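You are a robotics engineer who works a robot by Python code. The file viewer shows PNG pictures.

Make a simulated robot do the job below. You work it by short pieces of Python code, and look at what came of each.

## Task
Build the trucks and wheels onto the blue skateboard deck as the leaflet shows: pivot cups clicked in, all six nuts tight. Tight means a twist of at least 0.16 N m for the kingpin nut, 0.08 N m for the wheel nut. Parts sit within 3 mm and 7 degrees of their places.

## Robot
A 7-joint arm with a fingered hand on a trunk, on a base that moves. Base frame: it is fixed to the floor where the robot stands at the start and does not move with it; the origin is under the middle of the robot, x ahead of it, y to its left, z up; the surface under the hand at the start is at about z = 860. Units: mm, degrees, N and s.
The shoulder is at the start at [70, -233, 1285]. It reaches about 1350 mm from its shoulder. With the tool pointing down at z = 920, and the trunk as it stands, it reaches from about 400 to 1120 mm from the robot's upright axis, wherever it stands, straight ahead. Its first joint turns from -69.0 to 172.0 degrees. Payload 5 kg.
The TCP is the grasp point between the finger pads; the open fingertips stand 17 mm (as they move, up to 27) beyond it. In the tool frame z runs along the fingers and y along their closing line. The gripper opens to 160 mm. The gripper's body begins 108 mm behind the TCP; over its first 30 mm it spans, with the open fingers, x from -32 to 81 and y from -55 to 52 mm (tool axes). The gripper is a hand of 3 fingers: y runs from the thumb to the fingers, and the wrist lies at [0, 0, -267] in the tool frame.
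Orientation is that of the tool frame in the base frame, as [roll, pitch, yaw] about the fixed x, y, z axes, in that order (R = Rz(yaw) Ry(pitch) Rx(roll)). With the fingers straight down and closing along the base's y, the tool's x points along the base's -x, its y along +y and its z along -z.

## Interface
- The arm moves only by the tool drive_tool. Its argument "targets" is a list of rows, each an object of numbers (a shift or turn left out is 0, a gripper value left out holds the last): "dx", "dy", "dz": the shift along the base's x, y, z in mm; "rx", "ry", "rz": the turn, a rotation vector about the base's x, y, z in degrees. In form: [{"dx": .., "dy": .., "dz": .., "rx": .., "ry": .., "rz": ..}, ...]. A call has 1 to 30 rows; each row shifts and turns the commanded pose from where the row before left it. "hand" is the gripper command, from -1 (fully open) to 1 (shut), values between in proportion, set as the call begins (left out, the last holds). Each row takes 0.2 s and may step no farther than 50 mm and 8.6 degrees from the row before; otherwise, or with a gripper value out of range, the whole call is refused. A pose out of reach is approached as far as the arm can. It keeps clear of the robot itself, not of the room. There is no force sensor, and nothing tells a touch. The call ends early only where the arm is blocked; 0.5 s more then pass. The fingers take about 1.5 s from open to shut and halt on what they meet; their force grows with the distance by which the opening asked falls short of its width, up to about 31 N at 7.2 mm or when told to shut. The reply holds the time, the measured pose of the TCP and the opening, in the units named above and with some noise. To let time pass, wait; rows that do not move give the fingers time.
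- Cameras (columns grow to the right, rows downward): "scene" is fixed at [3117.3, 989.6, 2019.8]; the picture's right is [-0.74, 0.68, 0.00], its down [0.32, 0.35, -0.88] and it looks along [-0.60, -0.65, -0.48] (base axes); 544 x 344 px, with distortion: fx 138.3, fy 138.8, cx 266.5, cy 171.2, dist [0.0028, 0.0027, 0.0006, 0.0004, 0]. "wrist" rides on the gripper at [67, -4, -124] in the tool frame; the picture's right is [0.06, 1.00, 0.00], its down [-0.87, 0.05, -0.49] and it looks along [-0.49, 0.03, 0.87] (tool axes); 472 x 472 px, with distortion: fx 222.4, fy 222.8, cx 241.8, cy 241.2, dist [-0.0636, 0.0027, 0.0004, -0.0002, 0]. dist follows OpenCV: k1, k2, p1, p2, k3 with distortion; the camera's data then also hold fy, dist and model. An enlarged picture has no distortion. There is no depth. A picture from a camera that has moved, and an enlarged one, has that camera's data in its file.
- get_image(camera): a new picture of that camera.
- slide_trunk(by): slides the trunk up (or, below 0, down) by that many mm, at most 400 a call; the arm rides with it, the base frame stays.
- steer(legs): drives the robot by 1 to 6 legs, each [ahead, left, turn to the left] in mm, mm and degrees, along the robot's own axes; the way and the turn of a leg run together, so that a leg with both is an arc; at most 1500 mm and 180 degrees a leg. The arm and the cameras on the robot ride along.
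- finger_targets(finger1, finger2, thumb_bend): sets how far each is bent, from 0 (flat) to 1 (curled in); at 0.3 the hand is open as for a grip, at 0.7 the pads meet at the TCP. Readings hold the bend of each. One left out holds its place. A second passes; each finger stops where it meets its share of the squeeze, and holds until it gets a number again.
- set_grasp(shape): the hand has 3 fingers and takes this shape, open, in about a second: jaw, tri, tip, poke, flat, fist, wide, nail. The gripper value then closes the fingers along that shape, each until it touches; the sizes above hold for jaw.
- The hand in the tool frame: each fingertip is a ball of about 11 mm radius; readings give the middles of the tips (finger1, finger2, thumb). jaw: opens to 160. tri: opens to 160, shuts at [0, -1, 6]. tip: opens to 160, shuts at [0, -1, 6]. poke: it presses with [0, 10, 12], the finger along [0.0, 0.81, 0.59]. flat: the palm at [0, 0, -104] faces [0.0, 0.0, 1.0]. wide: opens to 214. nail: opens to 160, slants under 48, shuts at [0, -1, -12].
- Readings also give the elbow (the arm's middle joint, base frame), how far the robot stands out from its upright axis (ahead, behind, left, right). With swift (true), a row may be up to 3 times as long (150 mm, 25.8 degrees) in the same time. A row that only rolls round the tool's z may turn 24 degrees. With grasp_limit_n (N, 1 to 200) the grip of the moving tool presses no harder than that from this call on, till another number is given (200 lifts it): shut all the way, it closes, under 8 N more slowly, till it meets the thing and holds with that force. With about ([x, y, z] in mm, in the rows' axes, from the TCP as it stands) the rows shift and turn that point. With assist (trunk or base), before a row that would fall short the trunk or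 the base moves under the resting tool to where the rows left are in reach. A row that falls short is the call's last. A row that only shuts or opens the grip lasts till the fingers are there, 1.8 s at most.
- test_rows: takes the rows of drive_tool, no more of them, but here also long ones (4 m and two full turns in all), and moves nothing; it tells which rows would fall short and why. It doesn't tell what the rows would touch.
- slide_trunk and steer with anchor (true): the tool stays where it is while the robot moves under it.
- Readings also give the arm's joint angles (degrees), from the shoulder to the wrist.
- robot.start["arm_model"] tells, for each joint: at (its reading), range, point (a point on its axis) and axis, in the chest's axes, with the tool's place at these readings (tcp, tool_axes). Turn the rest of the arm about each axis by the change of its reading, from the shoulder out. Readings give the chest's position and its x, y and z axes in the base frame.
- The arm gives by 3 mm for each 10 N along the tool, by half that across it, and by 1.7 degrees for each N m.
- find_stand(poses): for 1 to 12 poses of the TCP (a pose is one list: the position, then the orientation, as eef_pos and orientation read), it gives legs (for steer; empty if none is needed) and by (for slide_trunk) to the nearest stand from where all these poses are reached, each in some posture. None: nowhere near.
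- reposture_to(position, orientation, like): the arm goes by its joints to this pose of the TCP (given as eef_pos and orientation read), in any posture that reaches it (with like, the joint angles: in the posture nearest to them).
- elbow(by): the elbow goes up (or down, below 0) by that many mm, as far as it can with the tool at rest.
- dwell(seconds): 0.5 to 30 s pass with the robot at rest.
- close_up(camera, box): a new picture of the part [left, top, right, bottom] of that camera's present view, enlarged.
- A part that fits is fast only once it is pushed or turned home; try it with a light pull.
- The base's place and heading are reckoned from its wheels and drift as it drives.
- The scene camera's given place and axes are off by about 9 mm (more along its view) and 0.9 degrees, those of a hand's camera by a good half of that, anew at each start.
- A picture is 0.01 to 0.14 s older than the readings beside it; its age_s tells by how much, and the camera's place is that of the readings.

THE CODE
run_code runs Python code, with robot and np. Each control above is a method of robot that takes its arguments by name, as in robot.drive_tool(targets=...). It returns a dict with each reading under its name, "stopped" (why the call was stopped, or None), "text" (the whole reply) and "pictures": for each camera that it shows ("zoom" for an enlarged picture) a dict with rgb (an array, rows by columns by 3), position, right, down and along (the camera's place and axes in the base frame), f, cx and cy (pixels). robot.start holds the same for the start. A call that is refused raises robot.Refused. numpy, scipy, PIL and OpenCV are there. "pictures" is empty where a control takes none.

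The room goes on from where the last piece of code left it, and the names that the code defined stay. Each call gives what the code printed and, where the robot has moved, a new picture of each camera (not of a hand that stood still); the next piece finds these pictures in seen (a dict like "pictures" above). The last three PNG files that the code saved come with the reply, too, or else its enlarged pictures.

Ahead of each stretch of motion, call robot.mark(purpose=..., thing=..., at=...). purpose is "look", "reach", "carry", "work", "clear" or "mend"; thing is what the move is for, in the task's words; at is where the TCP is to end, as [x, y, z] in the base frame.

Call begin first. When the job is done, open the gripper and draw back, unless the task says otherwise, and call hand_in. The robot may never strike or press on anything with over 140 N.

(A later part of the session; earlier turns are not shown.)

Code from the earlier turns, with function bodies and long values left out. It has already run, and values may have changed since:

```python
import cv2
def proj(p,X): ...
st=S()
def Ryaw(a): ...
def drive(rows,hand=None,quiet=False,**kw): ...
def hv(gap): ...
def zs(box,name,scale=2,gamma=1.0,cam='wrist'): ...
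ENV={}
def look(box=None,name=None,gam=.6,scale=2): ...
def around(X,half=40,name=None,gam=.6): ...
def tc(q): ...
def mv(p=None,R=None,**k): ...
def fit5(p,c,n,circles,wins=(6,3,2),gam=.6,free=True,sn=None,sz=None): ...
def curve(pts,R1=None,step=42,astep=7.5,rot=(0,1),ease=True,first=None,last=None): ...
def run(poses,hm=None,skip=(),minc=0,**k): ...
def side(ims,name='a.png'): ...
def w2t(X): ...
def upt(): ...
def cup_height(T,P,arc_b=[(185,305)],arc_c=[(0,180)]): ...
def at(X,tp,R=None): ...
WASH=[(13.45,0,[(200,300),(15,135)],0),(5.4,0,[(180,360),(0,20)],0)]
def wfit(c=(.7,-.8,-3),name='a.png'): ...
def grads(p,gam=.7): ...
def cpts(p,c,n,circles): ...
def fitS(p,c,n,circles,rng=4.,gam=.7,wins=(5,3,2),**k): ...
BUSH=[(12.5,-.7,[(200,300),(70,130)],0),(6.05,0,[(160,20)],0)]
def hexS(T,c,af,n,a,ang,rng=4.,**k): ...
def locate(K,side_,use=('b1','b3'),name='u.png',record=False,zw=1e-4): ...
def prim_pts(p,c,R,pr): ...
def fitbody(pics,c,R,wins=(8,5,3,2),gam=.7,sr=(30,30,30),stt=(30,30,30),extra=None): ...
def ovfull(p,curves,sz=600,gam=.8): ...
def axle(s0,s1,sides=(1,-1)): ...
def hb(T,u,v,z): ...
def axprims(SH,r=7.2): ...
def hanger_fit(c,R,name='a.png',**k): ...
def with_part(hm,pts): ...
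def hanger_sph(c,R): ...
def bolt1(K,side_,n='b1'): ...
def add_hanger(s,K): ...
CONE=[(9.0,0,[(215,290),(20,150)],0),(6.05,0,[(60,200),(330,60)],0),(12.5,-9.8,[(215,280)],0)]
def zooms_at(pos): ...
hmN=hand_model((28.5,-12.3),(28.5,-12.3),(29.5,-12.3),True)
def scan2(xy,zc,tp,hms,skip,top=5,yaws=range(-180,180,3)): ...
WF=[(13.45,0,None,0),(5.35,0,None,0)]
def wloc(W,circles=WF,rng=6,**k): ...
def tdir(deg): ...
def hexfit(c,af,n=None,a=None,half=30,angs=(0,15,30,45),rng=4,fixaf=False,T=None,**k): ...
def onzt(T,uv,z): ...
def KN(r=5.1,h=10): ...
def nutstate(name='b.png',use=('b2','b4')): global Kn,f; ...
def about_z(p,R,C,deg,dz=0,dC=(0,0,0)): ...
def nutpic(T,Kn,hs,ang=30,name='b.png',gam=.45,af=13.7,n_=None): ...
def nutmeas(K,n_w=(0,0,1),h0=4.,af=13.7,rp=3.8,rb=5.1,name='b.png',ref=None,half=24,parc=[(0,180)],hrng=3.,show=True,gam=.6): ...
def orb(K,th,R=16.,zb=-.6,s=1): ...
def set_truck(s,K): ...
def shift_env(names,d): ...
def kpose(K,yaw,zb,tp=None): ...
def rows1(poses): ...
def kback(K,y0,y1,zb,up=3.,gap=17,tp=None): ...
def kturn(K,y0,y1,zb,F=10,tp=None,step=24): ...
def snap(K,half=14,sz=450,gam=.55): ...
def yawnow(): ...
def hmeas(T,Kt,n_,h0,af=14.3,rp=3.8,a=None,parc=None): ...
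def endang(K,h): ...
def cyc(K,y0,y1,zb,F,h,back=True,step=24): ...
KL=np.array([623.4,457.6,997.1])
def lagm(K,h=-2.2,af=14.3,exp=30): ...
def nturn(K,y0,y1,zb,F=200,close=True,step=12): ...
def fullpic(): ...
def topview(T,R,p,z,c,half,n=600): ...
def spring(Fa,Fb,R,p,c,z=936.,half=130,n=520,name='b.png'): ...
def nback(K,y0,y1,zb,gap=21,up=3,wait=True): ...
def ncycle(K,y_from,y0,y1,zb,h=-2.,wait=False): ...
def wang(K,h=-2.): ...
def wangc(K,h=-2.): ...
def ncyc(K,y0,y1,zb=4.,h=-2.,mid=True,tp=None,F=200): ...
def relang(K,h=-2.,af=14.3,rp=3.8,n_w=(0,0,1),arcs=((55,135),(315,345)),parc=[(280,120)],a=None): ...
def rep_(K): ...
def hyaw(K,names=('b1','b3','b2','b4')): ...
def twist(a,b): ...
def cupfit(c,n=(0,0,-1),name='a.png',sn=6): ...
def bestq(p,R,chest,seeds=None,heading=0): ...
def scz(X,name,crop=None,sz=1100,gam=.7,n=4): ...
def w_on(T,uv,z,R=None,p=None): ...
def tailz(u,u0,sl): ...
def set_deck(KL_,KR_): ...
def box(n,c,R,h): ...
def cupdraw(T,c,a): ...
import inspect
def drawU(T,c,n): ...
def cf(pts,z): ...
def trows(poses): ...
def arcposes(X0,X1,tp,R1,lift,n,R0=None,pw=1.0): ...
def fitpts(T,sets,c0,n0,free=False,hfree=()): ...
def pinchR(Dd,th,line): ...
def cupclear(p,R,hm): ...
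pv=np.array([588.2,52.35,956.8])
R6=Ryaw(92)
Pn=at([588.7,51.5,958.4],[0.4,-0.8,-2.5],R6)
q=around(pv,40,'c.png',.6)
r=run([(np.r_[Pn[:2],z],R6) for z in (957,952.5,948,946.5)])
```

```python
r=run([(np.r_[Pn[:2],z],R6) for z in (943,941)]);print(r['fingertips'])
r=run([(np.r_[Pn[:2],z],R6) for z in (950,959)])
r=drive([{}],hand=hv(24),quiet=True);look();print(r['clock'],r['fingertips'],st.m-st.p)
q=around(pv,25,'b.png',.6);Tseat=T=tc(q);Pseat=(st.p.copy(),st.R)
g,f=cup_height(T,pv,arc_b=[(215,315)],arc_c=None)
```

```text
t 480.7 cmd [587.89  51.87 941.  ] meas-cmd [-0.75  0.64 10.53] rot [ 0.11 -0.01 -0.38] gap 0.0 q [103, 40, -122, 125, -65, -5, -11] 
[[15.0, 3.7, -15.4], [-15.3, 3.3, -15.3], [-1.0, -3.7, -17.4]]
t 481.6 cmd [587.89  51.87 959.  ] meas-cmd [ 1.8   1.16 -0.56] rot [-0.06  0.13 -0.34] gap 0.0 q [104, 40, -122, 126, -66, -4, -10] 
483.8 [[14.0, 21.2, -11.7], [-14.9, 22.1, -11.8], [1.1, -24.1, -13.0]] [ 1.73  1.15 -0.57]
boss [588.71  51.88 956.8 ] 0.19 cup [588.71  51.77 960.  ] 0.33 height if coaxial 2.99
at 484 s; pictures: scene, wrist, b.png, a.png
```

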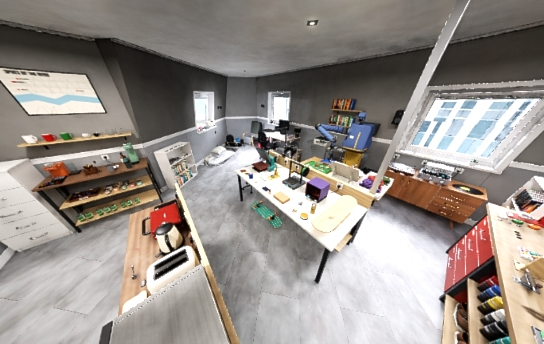

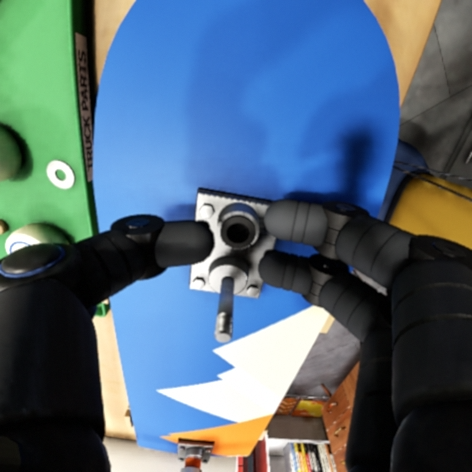

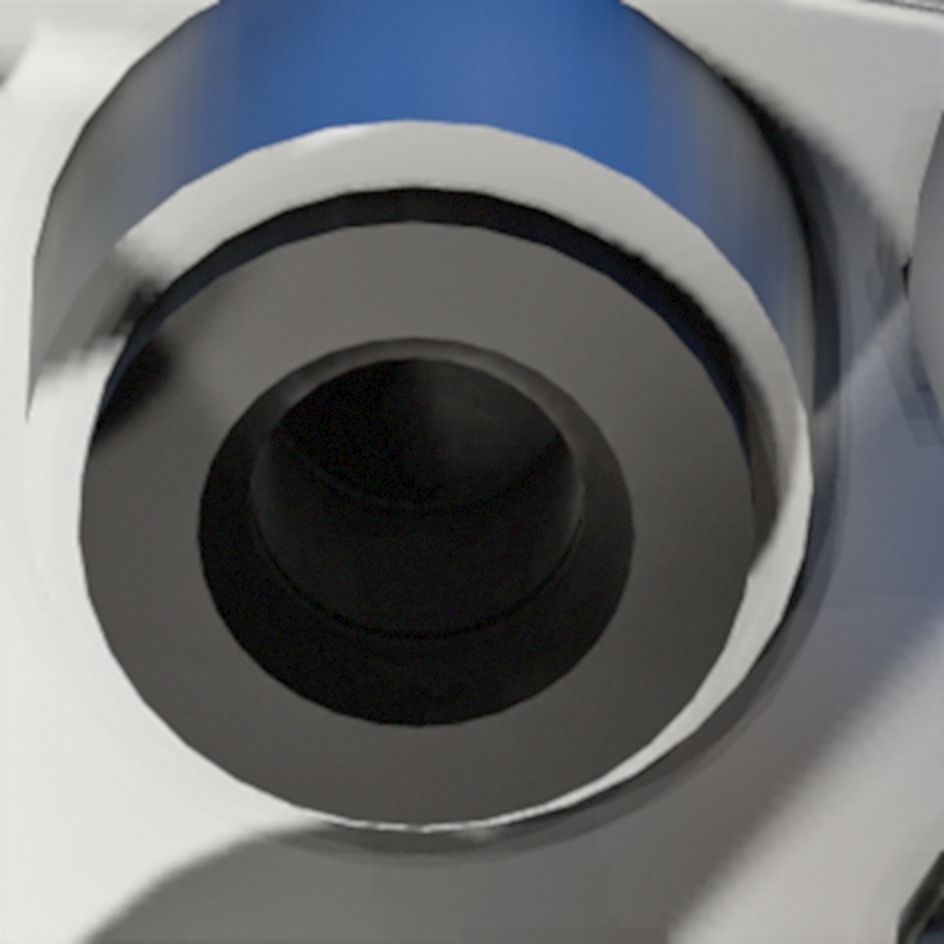

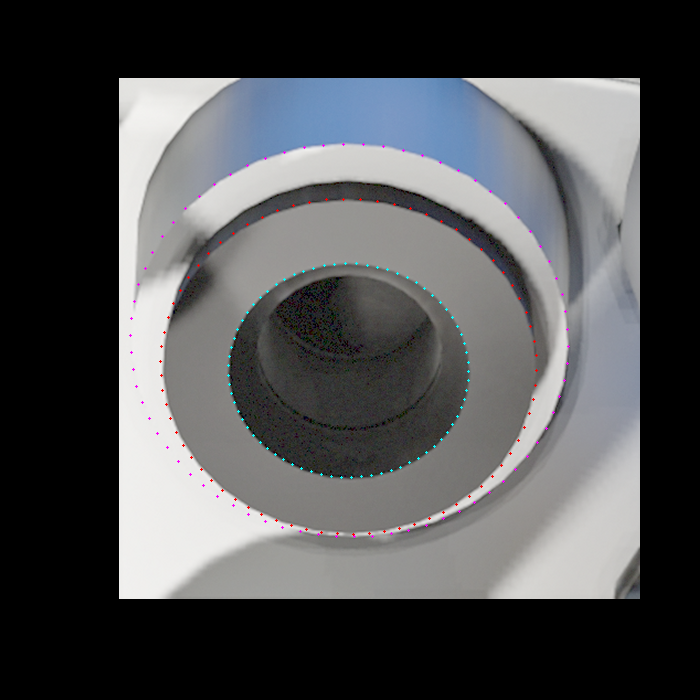

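```python
Pn=at([588.7,51.8,957.5],[0.4,-0.8,-2.5],R6)
robot.mark(purpose='work',thing='pivot cup',at=Pn.tolist())
r=mv(Pn,n=1)
r=drive([{}],hand=hv(2),grasp_limit_n=3,quiet=True);look();print(r['clock'],r['fingertips'],r['finger_gap'],st.m-st.p)
def cupstate(name):
    q=around(pv,25,name,.6);T=tc(q)
    g=fit5(T,w2t([588.7,51.8,956.8]),upt(),[(12.5,0,[(215,268)],0)],free=False,wins=(8,4,2),sz=.02)
    im=cv2.GaussianBlur(T['rgb'].astype(float).mean(2),(0,0),1);u=int(proj(T,w2t([588.7,51.8,960]))[0])-25;col=im[:,u-3:u+4].mean(1);d=np.gradient(col)
    pk=[(i,round(float(d[i]),1)) for i in range(1,len(d)-1) if abs(d[i])>2.0 and abs(d[i])>=abs(d[i-1]) and abs(d[i])>abs(d[i+1])];print(pk,'meas-cmd',st.m-st.p,'meas',st.m)
cupstate('a.png')
r=mv(Pn+[0,0,1.3],n=1);print(r['fingertips']);cupstate('b.png')
```

```text
t 484.5 cmd [587.89  52.17 955.  ] meas-cmd [ 1.34 -0.75  0.63] rot [-0.07  0.11 -0.43] gap 22.5 q [103, 40, -122, 125, -65, -5, -11] 
486.0 [[15.0, 10.3, -11.9], [-15.1, 11.9, -10.2], [-0.1, -19.0, -12.3]] 5.3 [ 1.34 -0.52  0.64]
[(30, 24.8), (62, -28.6), (81, 7.4), (141, -5.7), (148, 2.9), (153, -7.1), (334, 8.4), (386, 20.6), (389, -19.1), (399, 2.7), (403, 2.8), (407, 2.4), (445, -3.9), (451, -2.7), (455, -3.2)] meas-cmd [ 1.34 -0.52  0.64] meas [589.23  51.65 955.64]
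t 486.3 cmd [587.89  52.17 956.3 ] meas-cmd [ 1.42 -0.52 -0.46] rot [-0.06  0.07 -0.42] gap 5.0 q [103, 40, -122, 125, -65, -5, -11] 
[[14.5, 9.0, -12.1], [-15.1, 11.9, -10.2], [-0.1, -19.0, -12.3]]
[(39, 23.5), (71, -31.2), (91, 7.2), (150, -6.7), (157, 3.5), (162, -7.8), (343, 8.8), (395, 26.4), (398, -27.7), (408, 3.1), (412, 3.0), (417, 2.5), (452, -2.2), (457, -2.4), (467, -8.2)] meas-cmd [ 1.42 -0.52 -0.46] meas [589.31  51.65 955.84]
at 486 s; pictures: scene, wrist, a.png, b.png
```

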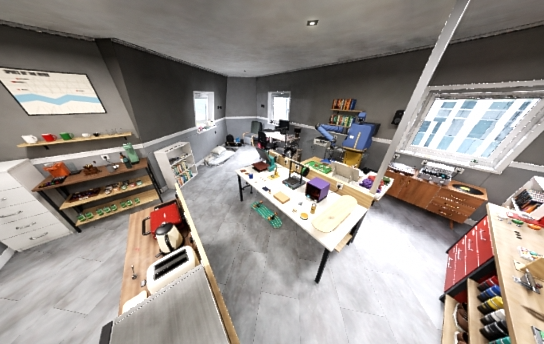

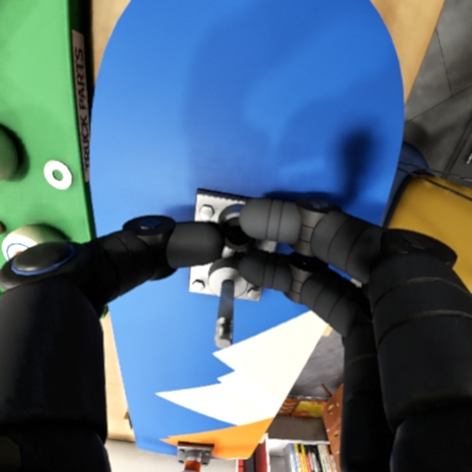

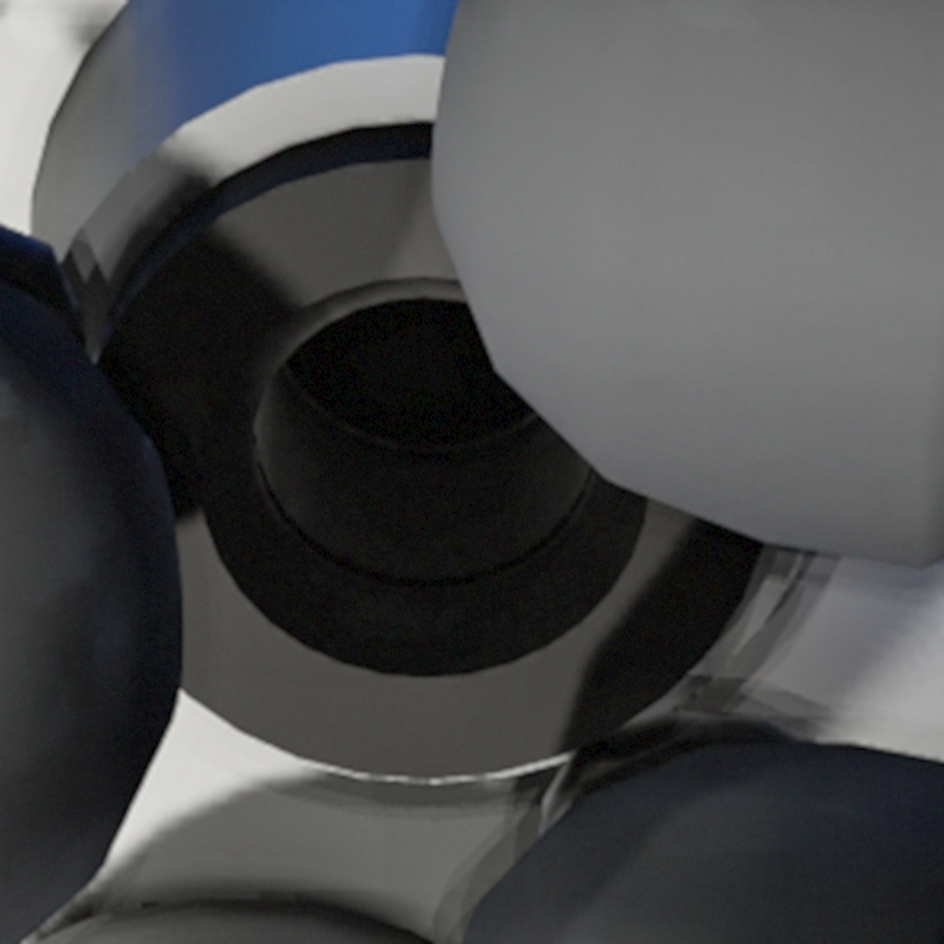

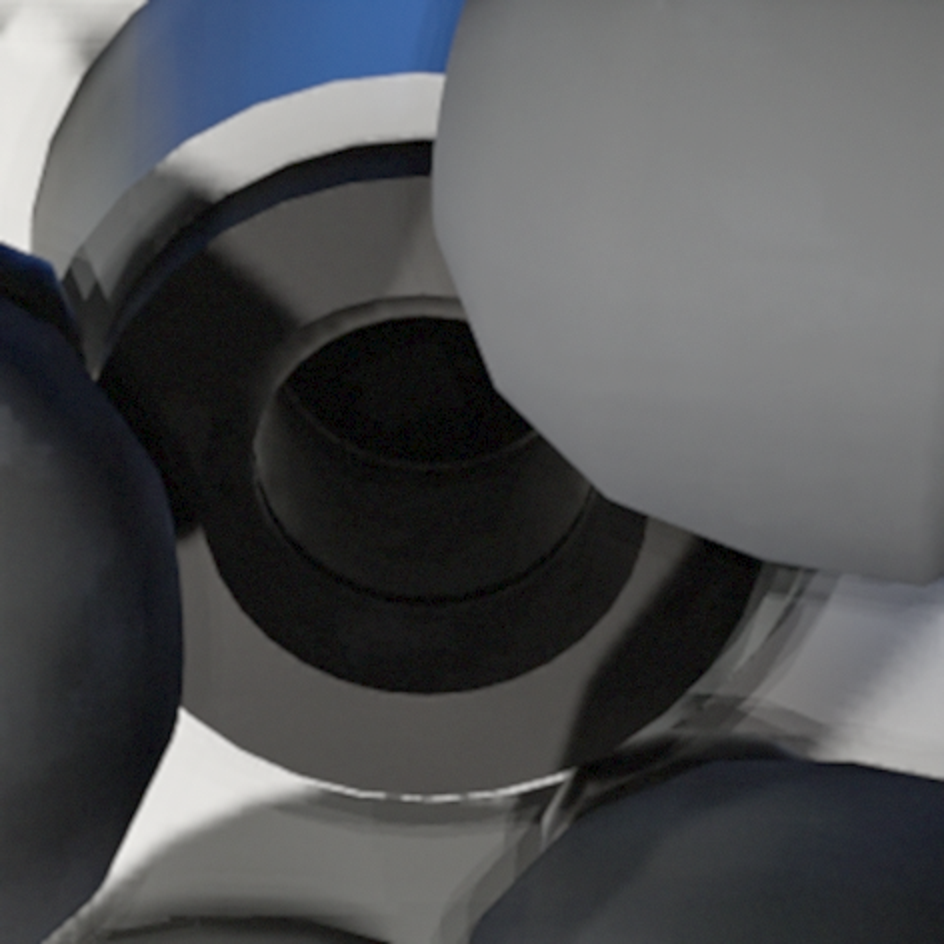

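```python
r=mv(Pn+[0,0,2.5],n=1);print(r['fingertips']);cupstate('b.png')
```

```text
t 487.0 cmd [587.89  52.17 957.5 ] meas-cmd [ 1.26 -1.09 -0.28] rot [ 0.01  0.16 -0.37] gap 2.6 q [104, 40, -122, 126, -66, -5, -10] 
[[14.5, 9.0, -12.1], [-14.9, 8.9, -11.7], [0.2, -15.7, -14.0]]
[(30, 27.3), (63, -30.4), (82, 7.1), (147, 3.4), (153, -7.4), (329, 8.5), (381, 22.5), (384, -22.0), (394, 2.9), (398, 2.6), (402, 2.5), (440, -2.9), (445, -3.5), (450, -3.5), (460, 2.1)] meas-cmd [ 1.26 -1.09 -0.28] meas [589.15  51.09 957.22]
at 487 s; pictures: scene, wrist, b.png
```

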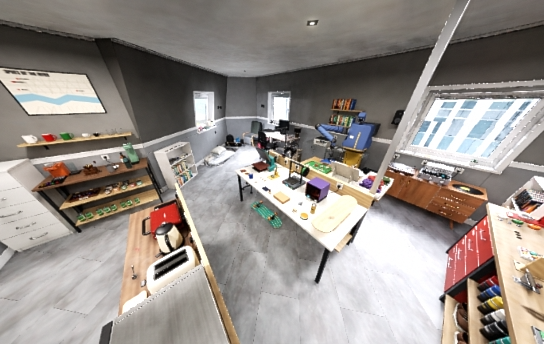

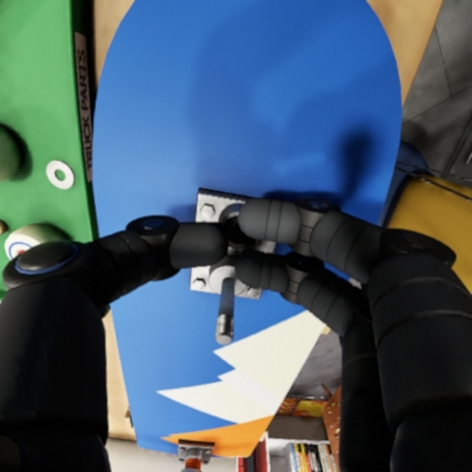

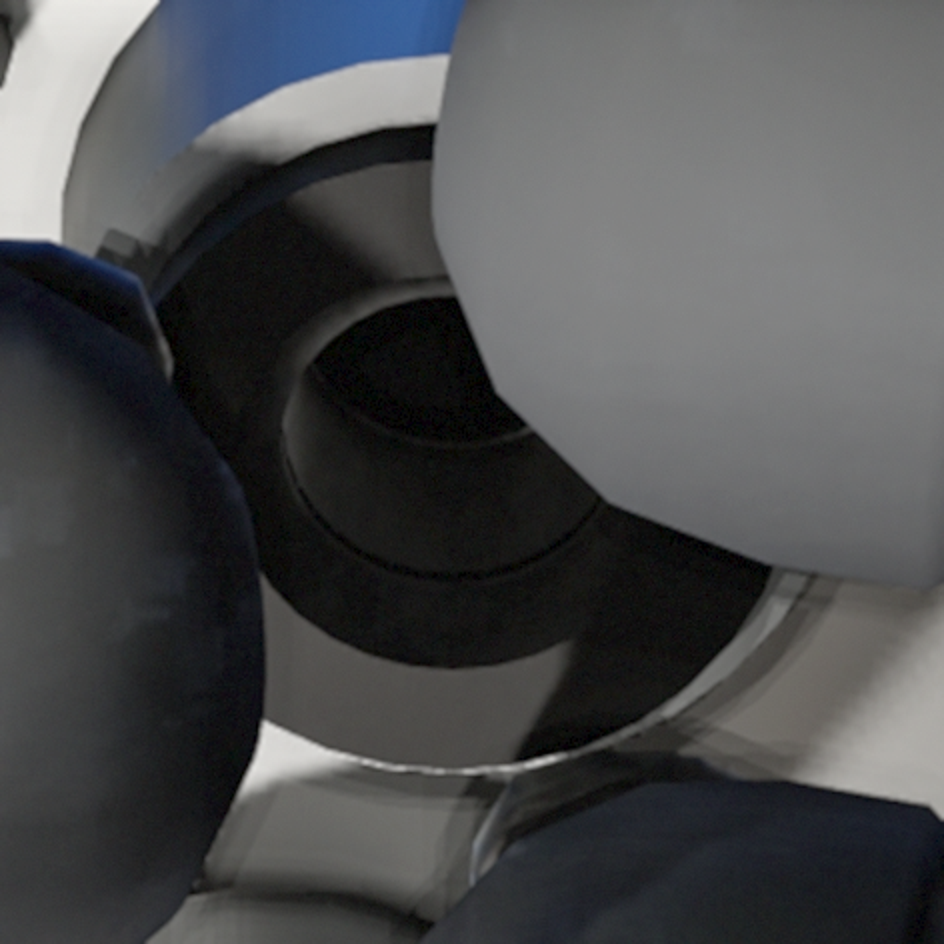

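```python
r=drive([{}],hand=hv(16),grasp_limit_n=200,quiet=True);look();print(r['clock'],r['fingertips'])
Pn=np.array([587.6,52.0,954.2])
r=mv(Pn,n=1)
r=drive([{}],hand=hv(2),grasp_limit_n=3,quiet=True);look();print(r['clock'],r['fingertips'],r['finger_gap'],st.m-st.p)
cupstate('a.png')
r=mv(Pn+[0,0,4],n=2);print(r['fingertips']);cupstate('b.png')
```

```text
487.8 [[14.9, 18.1, -11.0], [-15.0, 18.6, -12.6], [0.3, -20.0, -12.6]]
t 488.2 cmd [587.6  52.  954.2] meas-cmd [ 0.35 -0.11 -0.57] rot [ 0.01  0.17 -0.39] gap 14.3 q [103, 40, -122, 125, -65, -5, -11] 
489.4 [[15.1, 8.8, -11.0], [-15.2, 12.0, -11.5], [-0.3, -18.6, -13.5]] 3.6 [1.43 0.21 0.87]
[(41, 24.1), (75, -29.5), (94, 8.7), (155, -6.4), (162, 3.1), (167, -6.6), (347, 9.3), (399, 16.6), (403, -18.1), (412, 3.0), (416, 2.8), (421, 2.4), (457, -2.3), (469, -4.9)] meas-cmd [1.43 0.21 0.87] meas [589.03  52.21 955.07]
t 490.3 cmd [587.6  52.  958.2] meas-cmd [0.02 0.03 1.64] rot [ 0.03  0.05 -0.4 ] gap 1.7 q [104, 40, -122, 126, -66, -5, -10] 
[[15.0, 7.3, -12.6], [-14.8, 9.3, -12.5], [-0.2, -16.3, -13.1]]
[(52, 28.0), (85, -30.4), (103, 4.5), (154, -2.8), (162, -2.5), (170, 4.0), (175, -8.8), (351, 10.3), (403, 26.9), (406, -28.2), (416, 3.2), (420, 3.1), (424, 2.8)] meas-cmd [0.02 0.03 1.64] meas [587.62  52.03 959.84]
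at 490 s; pictures: scene, wrist, a.png, b.png
```

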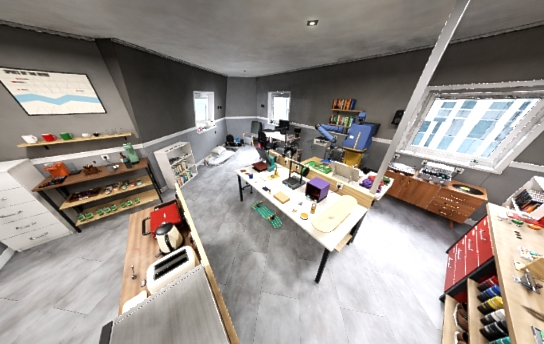

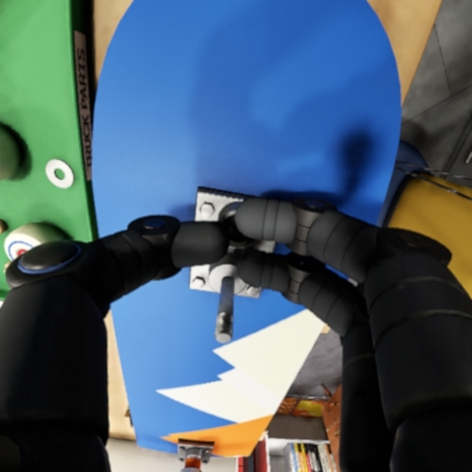

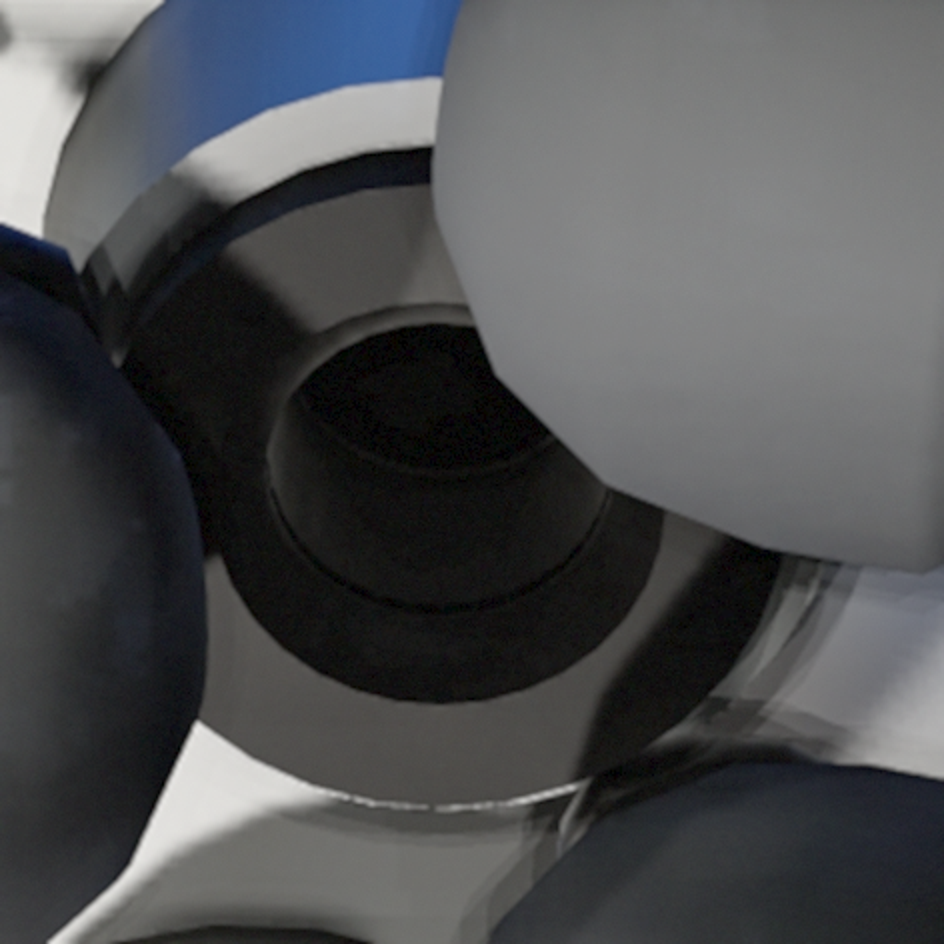

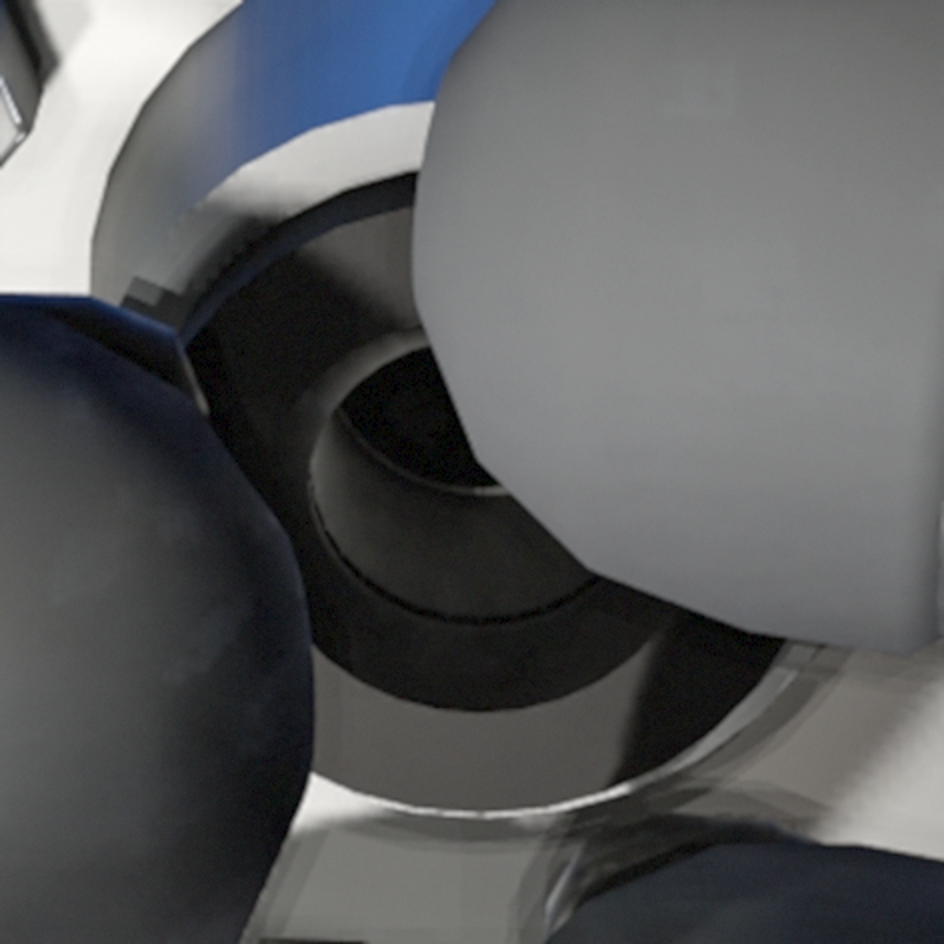

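```python
q=look();uv=proj(q,KL+[0,0,-25]);print(uv)
zs([uv[0]-40,min(uv[1]-40,392),uv[0]+40,min(uv[1]+40,472)],'a.png',2,.7)
scz(KL+[0,30,-20],'b.png',crop=140)
scz([990,80,900],'c.png',crop=140)
```

```text
[191.56 471.03]
at 490 s; pictures: a.png, b.png, c.png
```

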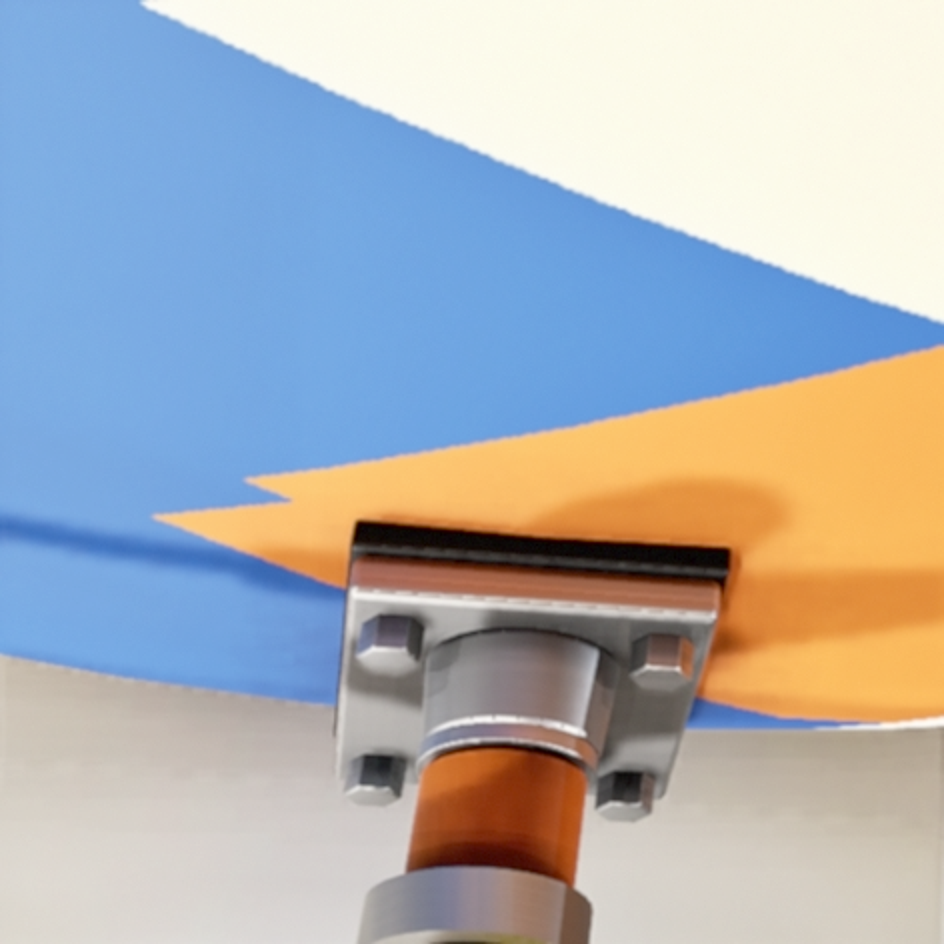

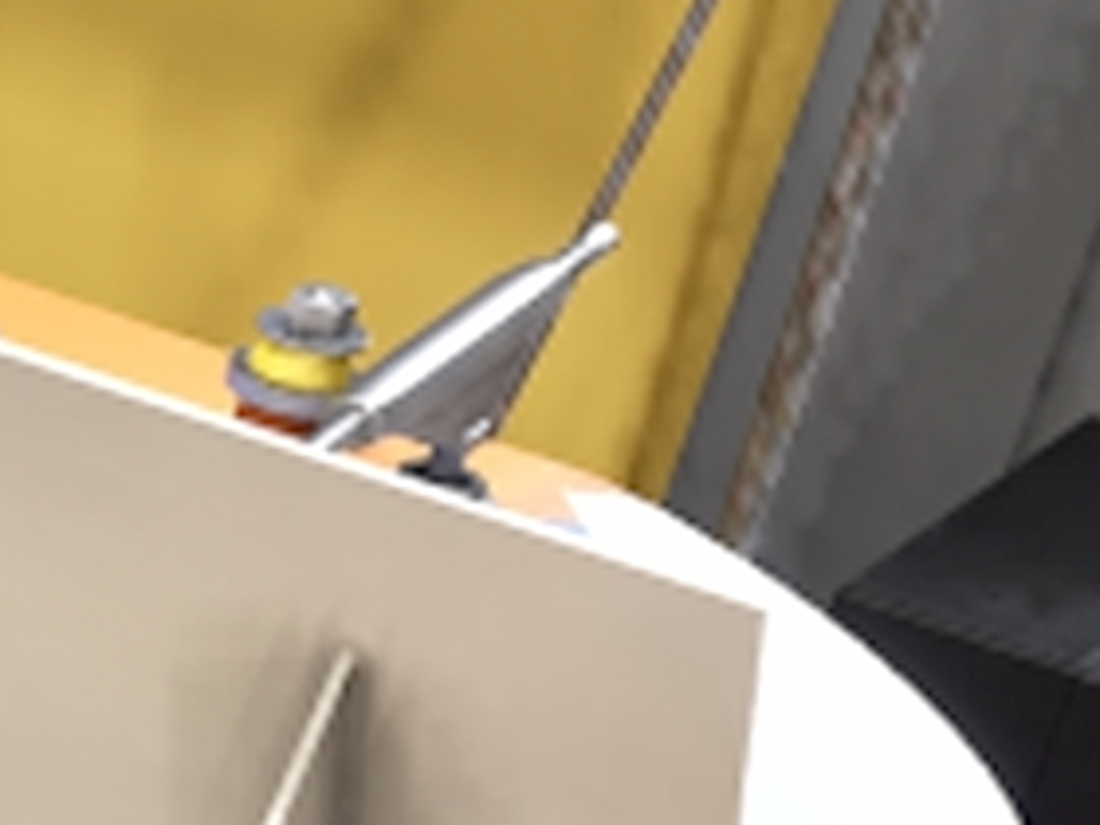

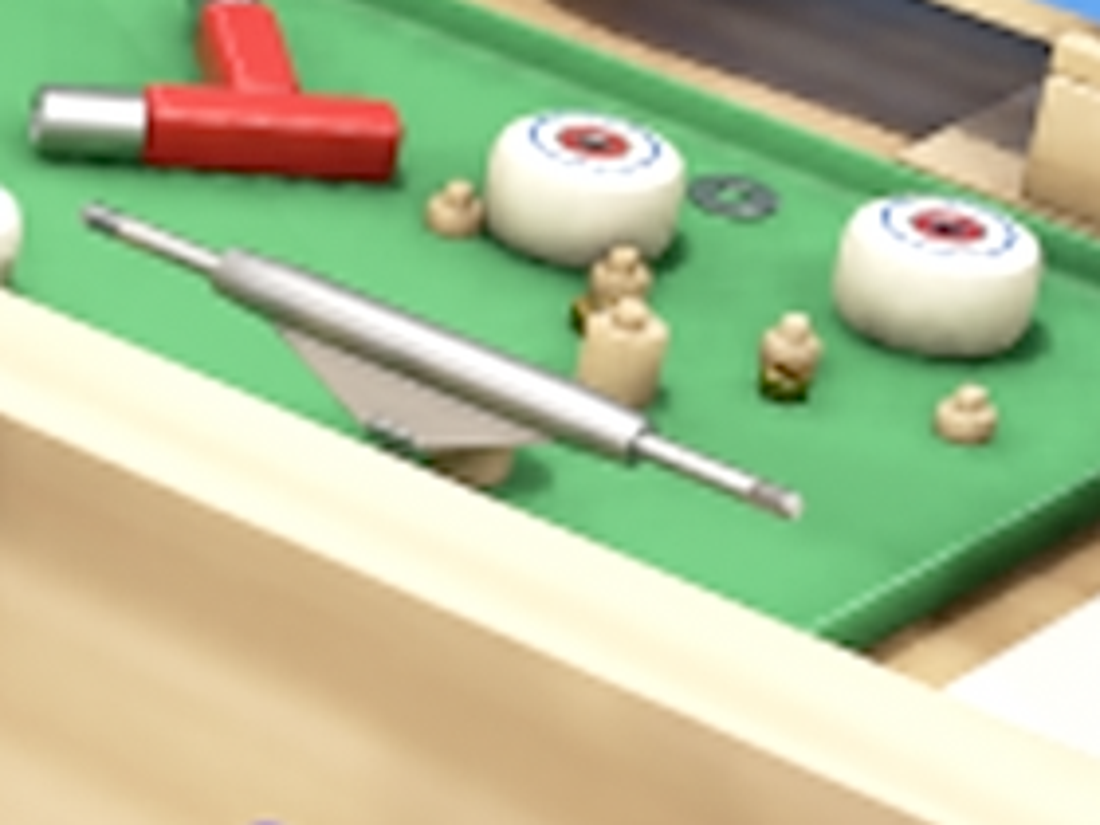

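```python
AX=32.9
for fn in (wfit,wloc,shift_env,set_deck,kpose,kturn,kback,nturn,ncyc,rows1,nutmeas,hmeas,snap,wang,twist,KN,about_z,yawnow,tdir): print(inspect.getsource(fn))
print(WASH,WF,BUSH,CONE)
for p_,R_,r_ in st.log:
    if 49<r_['clock']<66 or 100<r_['clock']<200: print(r_['clock'],p_.round(1),R_.as_euler('xyz',degrees=True).round(0),(np.array(r_['eef_pos'])-p_).round(1),r_['finger_gap'],r_['shape'])
```

```text
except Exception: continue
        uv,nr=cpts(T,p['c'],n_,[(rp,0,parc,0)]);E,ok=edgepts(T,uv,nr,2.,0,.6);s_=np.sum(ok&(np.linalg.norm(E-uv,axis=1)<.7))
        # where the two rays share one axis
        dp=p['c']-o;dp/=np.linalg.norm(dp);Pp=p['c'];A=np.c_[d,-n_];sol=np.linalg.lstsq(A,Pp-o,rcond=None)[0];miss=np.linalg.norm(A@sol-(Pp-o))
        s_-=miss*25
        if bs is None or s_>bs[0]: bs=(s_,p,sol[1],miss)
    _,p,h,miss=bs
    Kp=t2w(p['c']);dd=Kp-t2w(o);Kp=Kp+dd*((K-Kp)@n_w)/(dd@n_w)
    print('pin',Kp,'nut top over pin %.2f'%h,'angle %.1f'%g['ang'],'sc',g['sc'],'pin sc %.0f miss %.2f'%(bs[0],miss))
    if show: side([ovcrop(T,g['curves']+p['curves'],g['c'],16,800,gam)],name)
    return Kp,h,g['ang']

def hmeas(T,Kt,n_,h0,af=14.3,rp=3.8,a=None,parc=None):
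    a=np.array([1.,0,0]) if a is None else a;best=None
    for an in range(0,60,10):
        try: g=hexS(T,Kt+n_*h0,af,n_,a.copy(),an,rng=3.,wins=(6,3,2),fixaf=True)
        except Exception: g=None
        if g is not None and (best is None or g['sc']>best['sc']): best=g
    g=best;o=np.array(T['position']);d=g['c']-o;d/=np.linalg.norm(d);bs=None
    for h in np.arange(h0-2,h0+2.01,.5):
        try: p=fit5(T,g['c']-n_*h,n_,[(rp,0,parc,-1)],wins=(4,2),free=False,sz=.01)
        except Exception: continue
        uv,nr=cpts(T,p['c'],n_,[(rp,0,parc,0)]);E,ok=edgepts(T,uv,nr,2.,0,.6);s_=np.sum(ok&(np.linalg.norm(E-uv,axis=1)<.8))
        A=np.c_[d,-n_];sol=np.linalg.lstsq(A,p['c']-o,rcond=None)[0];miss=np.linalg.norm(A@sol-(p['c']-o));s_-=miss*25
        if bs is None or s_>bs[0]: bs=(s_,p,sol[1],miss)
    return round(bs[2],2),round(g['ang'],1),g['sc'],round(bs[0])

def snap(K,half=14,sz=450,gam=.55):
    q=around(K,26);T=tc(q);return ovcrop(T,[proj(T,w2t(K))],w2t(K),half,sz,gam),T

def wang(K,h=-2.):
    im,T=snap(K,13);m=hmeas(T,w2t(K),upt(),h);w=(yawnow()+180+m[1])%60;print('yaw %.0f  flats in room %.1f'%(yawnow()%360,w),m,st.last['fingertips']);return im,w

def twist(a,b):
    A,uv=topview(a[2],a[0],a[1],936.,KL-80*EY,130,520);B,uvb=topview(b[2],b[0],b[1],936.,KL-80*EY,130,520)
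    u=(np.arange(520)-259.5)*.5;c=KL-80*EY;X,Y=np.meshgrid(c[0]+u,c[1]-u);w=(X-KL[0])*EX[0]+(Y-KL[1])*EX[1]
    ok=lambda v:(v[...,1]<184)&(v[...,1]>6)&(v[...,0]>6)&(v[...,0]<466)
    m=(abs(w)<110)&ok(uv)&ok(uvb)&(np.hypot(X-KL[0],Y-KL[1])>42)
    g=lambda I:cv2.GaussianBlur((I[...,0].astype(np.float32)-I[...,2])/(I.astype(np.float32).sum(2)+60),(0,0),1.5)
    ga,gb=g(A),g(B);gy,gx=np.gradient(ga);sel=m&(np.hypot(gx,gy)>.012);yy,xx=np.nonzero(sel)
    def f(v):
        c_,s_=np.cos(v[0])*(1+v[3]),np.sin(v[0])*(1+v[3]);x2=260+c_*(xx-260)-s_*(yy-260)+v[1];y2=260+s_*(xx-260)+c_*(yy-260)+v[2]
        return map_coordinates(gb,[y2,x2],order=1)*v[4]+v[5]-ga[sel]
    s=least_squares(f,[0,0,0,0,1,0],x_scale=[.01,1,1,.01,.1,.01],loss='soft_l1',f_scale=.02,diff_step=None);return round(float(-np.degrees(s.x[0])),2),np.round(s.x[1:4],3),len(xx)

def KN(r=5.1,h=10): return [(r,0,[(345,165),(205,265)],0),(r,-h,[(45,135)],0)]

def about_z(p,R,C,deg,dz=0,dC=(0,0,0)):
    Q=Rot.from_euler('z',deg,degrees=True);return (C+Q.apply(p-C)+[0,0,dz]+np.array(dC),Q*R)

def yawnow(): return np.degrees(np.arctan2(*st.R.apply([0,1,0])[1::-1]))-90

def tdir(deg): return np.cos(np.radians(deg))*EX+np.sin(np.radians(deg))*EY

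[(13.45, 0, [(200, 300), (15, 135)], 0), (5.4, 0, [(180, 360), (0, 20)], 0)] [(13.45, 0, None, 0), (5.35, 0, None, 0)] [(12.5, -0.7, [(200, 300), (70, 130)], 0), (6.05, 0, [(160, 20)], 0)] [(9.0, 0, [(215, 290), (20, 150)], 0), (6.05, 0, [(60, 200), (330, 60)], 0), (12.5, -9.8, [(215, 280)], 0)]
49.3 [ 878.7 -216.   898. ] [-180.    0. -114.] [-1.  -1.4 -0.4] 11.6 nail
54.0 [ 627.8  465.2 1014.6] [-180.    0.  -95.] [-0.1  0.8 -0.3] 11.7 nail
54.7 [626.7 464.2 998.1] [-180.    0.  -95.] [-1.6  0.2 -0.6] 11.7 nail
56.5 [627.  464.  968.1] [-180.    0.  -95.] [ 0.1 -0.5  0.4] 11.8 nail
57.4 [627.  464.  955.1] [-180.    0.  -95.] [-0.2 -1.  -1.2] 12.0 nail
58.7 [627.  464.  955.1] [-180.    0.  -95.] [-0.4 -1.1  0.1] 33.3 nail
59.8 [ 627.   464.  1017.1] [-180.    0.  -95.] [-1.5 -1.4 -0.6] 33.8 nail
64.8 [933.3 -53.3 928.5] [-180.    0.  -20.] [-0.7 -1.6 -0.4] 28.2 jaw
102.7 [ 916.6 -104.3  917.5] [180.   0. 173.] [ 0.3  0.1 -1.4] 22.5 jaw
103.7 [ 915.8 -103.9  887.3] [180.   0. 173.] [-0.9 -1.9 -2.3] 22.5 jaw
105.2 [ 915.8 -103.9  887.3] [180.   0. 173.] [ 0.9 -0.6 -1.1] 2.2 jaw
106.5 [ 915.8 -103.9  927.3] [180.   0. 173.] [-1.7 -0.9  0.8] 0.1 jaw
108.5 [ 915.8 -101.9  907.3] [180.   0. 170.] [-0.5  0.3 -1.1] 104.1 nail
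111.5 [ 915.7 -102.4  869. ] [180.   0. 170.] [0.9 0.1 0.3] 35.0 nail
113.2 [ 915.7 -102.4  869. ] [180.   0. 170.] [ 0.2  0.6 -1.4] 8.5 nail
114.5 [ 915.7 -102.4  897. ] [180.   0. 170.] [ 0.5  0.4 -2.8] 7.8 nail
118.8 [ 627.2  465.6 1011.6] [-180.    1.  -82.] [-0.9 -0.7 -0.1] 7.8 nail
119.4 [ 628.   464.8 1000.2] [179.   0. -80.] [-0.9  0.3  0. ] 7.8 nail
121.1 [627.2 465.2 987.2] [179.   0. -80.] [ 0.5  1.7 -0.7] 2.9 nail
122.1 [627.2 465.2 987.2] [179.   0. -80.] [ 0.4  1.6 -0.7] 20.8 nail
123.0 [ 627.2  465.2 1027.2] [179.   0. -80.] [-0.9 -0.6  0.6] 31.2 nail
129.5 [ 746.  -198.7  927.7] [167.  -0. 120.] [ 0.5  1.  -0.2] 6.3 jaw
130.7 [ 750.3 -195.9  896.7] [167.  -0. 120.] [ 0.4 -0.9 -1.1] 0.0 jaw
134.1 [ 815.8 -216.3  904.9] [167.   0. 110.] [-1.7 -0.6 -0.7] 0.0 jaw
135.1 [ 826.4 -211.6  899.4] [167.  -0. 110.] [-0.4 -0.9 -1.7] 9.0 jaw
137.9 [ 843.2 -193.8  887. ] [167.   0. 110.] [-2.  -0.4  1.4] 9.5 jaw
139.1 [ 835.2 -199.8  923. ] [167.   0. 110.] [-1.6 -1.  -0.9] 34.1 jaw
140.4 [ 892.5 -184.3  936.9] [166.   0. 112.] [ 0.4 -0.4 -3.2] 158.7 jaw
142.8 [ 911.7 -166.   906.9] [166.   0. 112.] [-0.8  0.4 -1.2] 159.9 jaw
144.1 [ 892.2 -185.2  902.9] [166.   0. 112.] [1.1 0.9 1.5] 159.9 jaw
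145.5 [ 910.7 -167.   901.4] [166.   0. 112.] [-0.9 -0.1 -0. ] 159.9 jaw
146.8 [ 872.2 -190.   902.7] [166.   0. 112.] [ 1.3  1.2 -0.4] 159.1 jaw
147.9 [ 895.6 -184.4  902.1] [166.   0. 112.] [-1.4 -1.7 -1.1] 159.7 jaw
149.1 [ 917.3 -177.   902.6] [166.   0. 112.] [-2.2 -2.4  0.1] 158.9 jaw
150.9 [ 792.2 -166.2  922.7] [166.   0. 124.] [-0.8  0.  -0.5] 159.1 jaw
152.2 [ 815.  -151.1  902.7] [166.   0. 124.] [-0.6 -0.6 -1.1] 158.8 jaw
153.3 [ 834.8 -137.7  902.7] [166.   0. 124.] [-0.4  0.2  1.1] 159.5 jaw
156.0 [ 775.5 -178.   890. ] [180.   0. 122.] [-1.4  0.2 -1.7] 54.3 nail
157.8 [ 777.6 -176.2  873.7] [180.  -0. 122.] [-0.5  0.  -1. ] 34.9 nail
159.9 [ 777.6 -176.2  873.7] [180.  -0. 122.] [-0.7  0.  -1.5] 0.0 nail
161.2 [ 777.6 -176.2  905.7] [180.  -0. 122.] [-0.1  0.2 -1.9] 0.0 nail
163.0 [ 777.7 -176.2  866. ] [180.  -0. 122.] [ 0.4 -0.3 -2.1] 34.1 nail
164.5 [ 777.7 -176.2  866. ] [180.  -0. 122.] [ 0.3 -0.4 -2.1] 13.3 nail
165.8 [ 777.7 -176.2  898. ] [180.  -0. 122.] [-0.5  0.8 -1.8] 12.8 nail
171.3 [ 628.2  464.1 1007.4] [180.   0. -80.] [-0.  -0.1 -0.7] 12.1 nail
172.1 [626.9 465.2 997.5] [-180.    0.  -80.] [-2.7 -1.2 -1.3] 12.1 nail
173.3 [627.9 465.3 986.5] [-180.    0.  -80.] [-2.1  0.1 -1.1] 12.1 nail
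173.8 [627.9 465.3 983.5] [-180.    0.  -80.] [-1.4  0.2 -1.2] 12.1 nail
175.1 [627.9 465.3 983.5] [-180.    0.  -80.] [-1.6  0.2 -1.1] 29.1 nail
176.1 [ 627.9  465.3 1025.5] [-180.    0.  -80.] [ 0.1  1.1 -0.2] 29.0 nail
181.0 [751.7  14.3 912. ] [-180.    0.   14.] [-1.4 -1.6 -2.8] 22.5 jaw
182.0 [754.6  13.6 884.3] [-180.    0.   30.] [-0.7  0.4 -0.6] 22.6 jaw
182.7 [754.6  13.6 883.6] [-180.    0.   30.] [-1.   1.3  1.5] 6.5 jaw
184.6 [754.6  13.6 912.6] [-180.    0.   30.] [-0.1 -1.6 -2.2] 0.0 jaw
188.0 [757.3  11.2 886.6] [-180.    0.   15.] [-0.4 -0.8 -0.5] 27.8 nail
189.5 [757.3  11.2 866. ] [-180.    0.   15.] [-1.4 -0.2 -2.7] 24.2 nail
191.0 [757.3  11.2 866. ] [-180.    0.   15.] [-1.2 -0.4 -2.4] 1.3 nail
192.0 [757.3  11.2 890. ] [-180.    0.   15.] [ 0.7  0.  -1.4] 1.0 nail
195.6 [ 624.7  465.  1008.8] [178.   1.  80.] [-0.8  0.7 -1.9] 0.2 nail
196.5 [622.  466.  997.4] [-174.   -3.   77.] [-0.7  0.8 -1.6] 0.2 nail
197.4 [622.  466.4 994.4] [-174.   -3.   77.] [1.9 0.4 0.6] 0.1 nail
at 490 s; pictures: none, as the robot has not moved
```

```python
KR=np.array([591.8,93.3,998.6])
ENV['pivR']=('cyl',np.array([588.4,51.9]),12.5,940,960)
WB=np.array([855.5,-205,869.5]);tpW=np.array([0.4,-0.8,-3.6])
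print(scan2(WB[:2],869.6,tpW,[hmN],[],yaws=range(60,125,5)))
Rw=Ryaw(85);Pw=at(WB,tpW,Rw)
poses=curve([st.p+[3,-4,22],[680,-50,985],Pw+[-25,25,62],Pw+[0,0,26]],Rw,step=45,first=10,last=10)
print(len(poses))
robot.mark(purpose='reach',thing='washer',at=Pw.tolist())
r=run(poses,hmN,skip=('pivR',),minc=3,hand=hv(36),grasp_limit_n=200)
ims=[];W=wloc(WB);side(ims,'a.png');print(r['fingertips'])
```

```text
[(12.2, 80, 'knutA', 'th1'), (11.5, 75, 'knutA', 'th1'), (11.5, 70, 'wallR', 'th1'), (10.6, 85, 'wallR', 'f11'), (7.1, 65, 'wallR', 'th1')]
12
clear [(18.5, 'plateR', 'th2', 0), (19.7, 'wallR', 'f12', 11), (24.7, 'floor', 'f12', 11)] 12
t 493.3 cmd [ 854.74 -204.53  891.9 ] meas-cmd [ 1.16  0.39 -0.71] rot [ 0.    0.48 -0.25] gap 33.5 q [98, 44, -125, 79, -62, 11, -49] 
washer [ 856.03 -205.97  870.59] tool [ 1.32 -1.41 21.31] 0.21
[[14.8, 28.2, -11.5], [-15.3, 29.3, -12.5], [-0.1, -29.6, -13.4]]
at 493 s; pictures: scene, wrist, a.png
```

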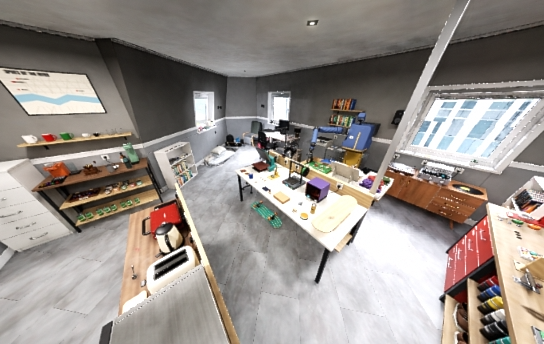

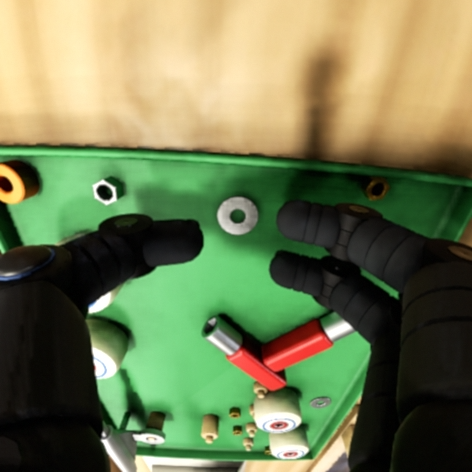

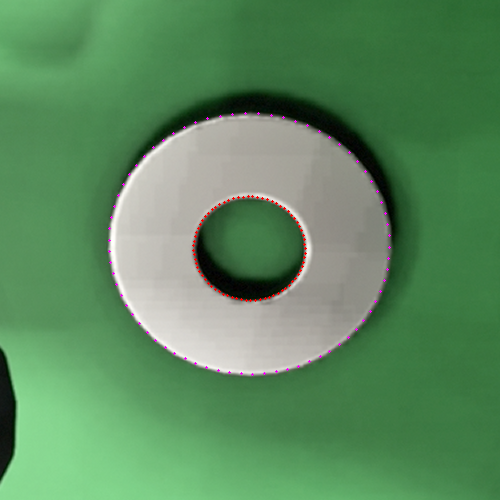

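```python
Pw=at(W,tpW,Rw);Pw[2]=866.2
r=run([(np.r_[Pw[:2],z],Rw) for z in (880,871,Pw[2])])
r=drive([{}],hand=1,grasp_limit_n=5,quiet=True);look();print(r['clock'],r['fingertips'],r['finger_gap'],st.m-st.p)
robot.mark(purpose='carry',thing='washer',at=[592,93,955])
r=run([(Pw+[0,0,z],Rw) for z in (8,16,26)]);print(r['fingertips'])
f,T=wfit()
```

```text
t 494.6 cmd [ 855.27 -205.5   866.2 ] meas-cmd [ 1.27 -0.77 -0.63] rot [-0.01  0.35 -0.22] gap 33.5 q [95, 43, -124, 77, -60, 10, -49] 
496.1 [[14.8, 16.4, -11.8], [-15.3, 16.2, -12.2], [0.3, -20.2, -12.8]] 12.8 [ 1.45 -0.87 -0.73]
t 497.2 cmd [ 855.27 -205.5   892.2 ] meas-cmd [-0.07  0.35  0.03] rot [-0.05  0.38 -0.24] gap 12.9 q [96, 44, -124, 78, -62, 10, -49] 
[[14.8, 16.4, -11.8], [-15.3, 16.2, -12.2], [0.3, -20.2, -12.8]]
washer [ 0.76  0.07 -4.16] [-0.01  0.02 -1.  ] 0.17 level: [ 0.46  0.1  -3.6 ] 0.23
at 497 s; pictures: scene, wrist, a.png
```

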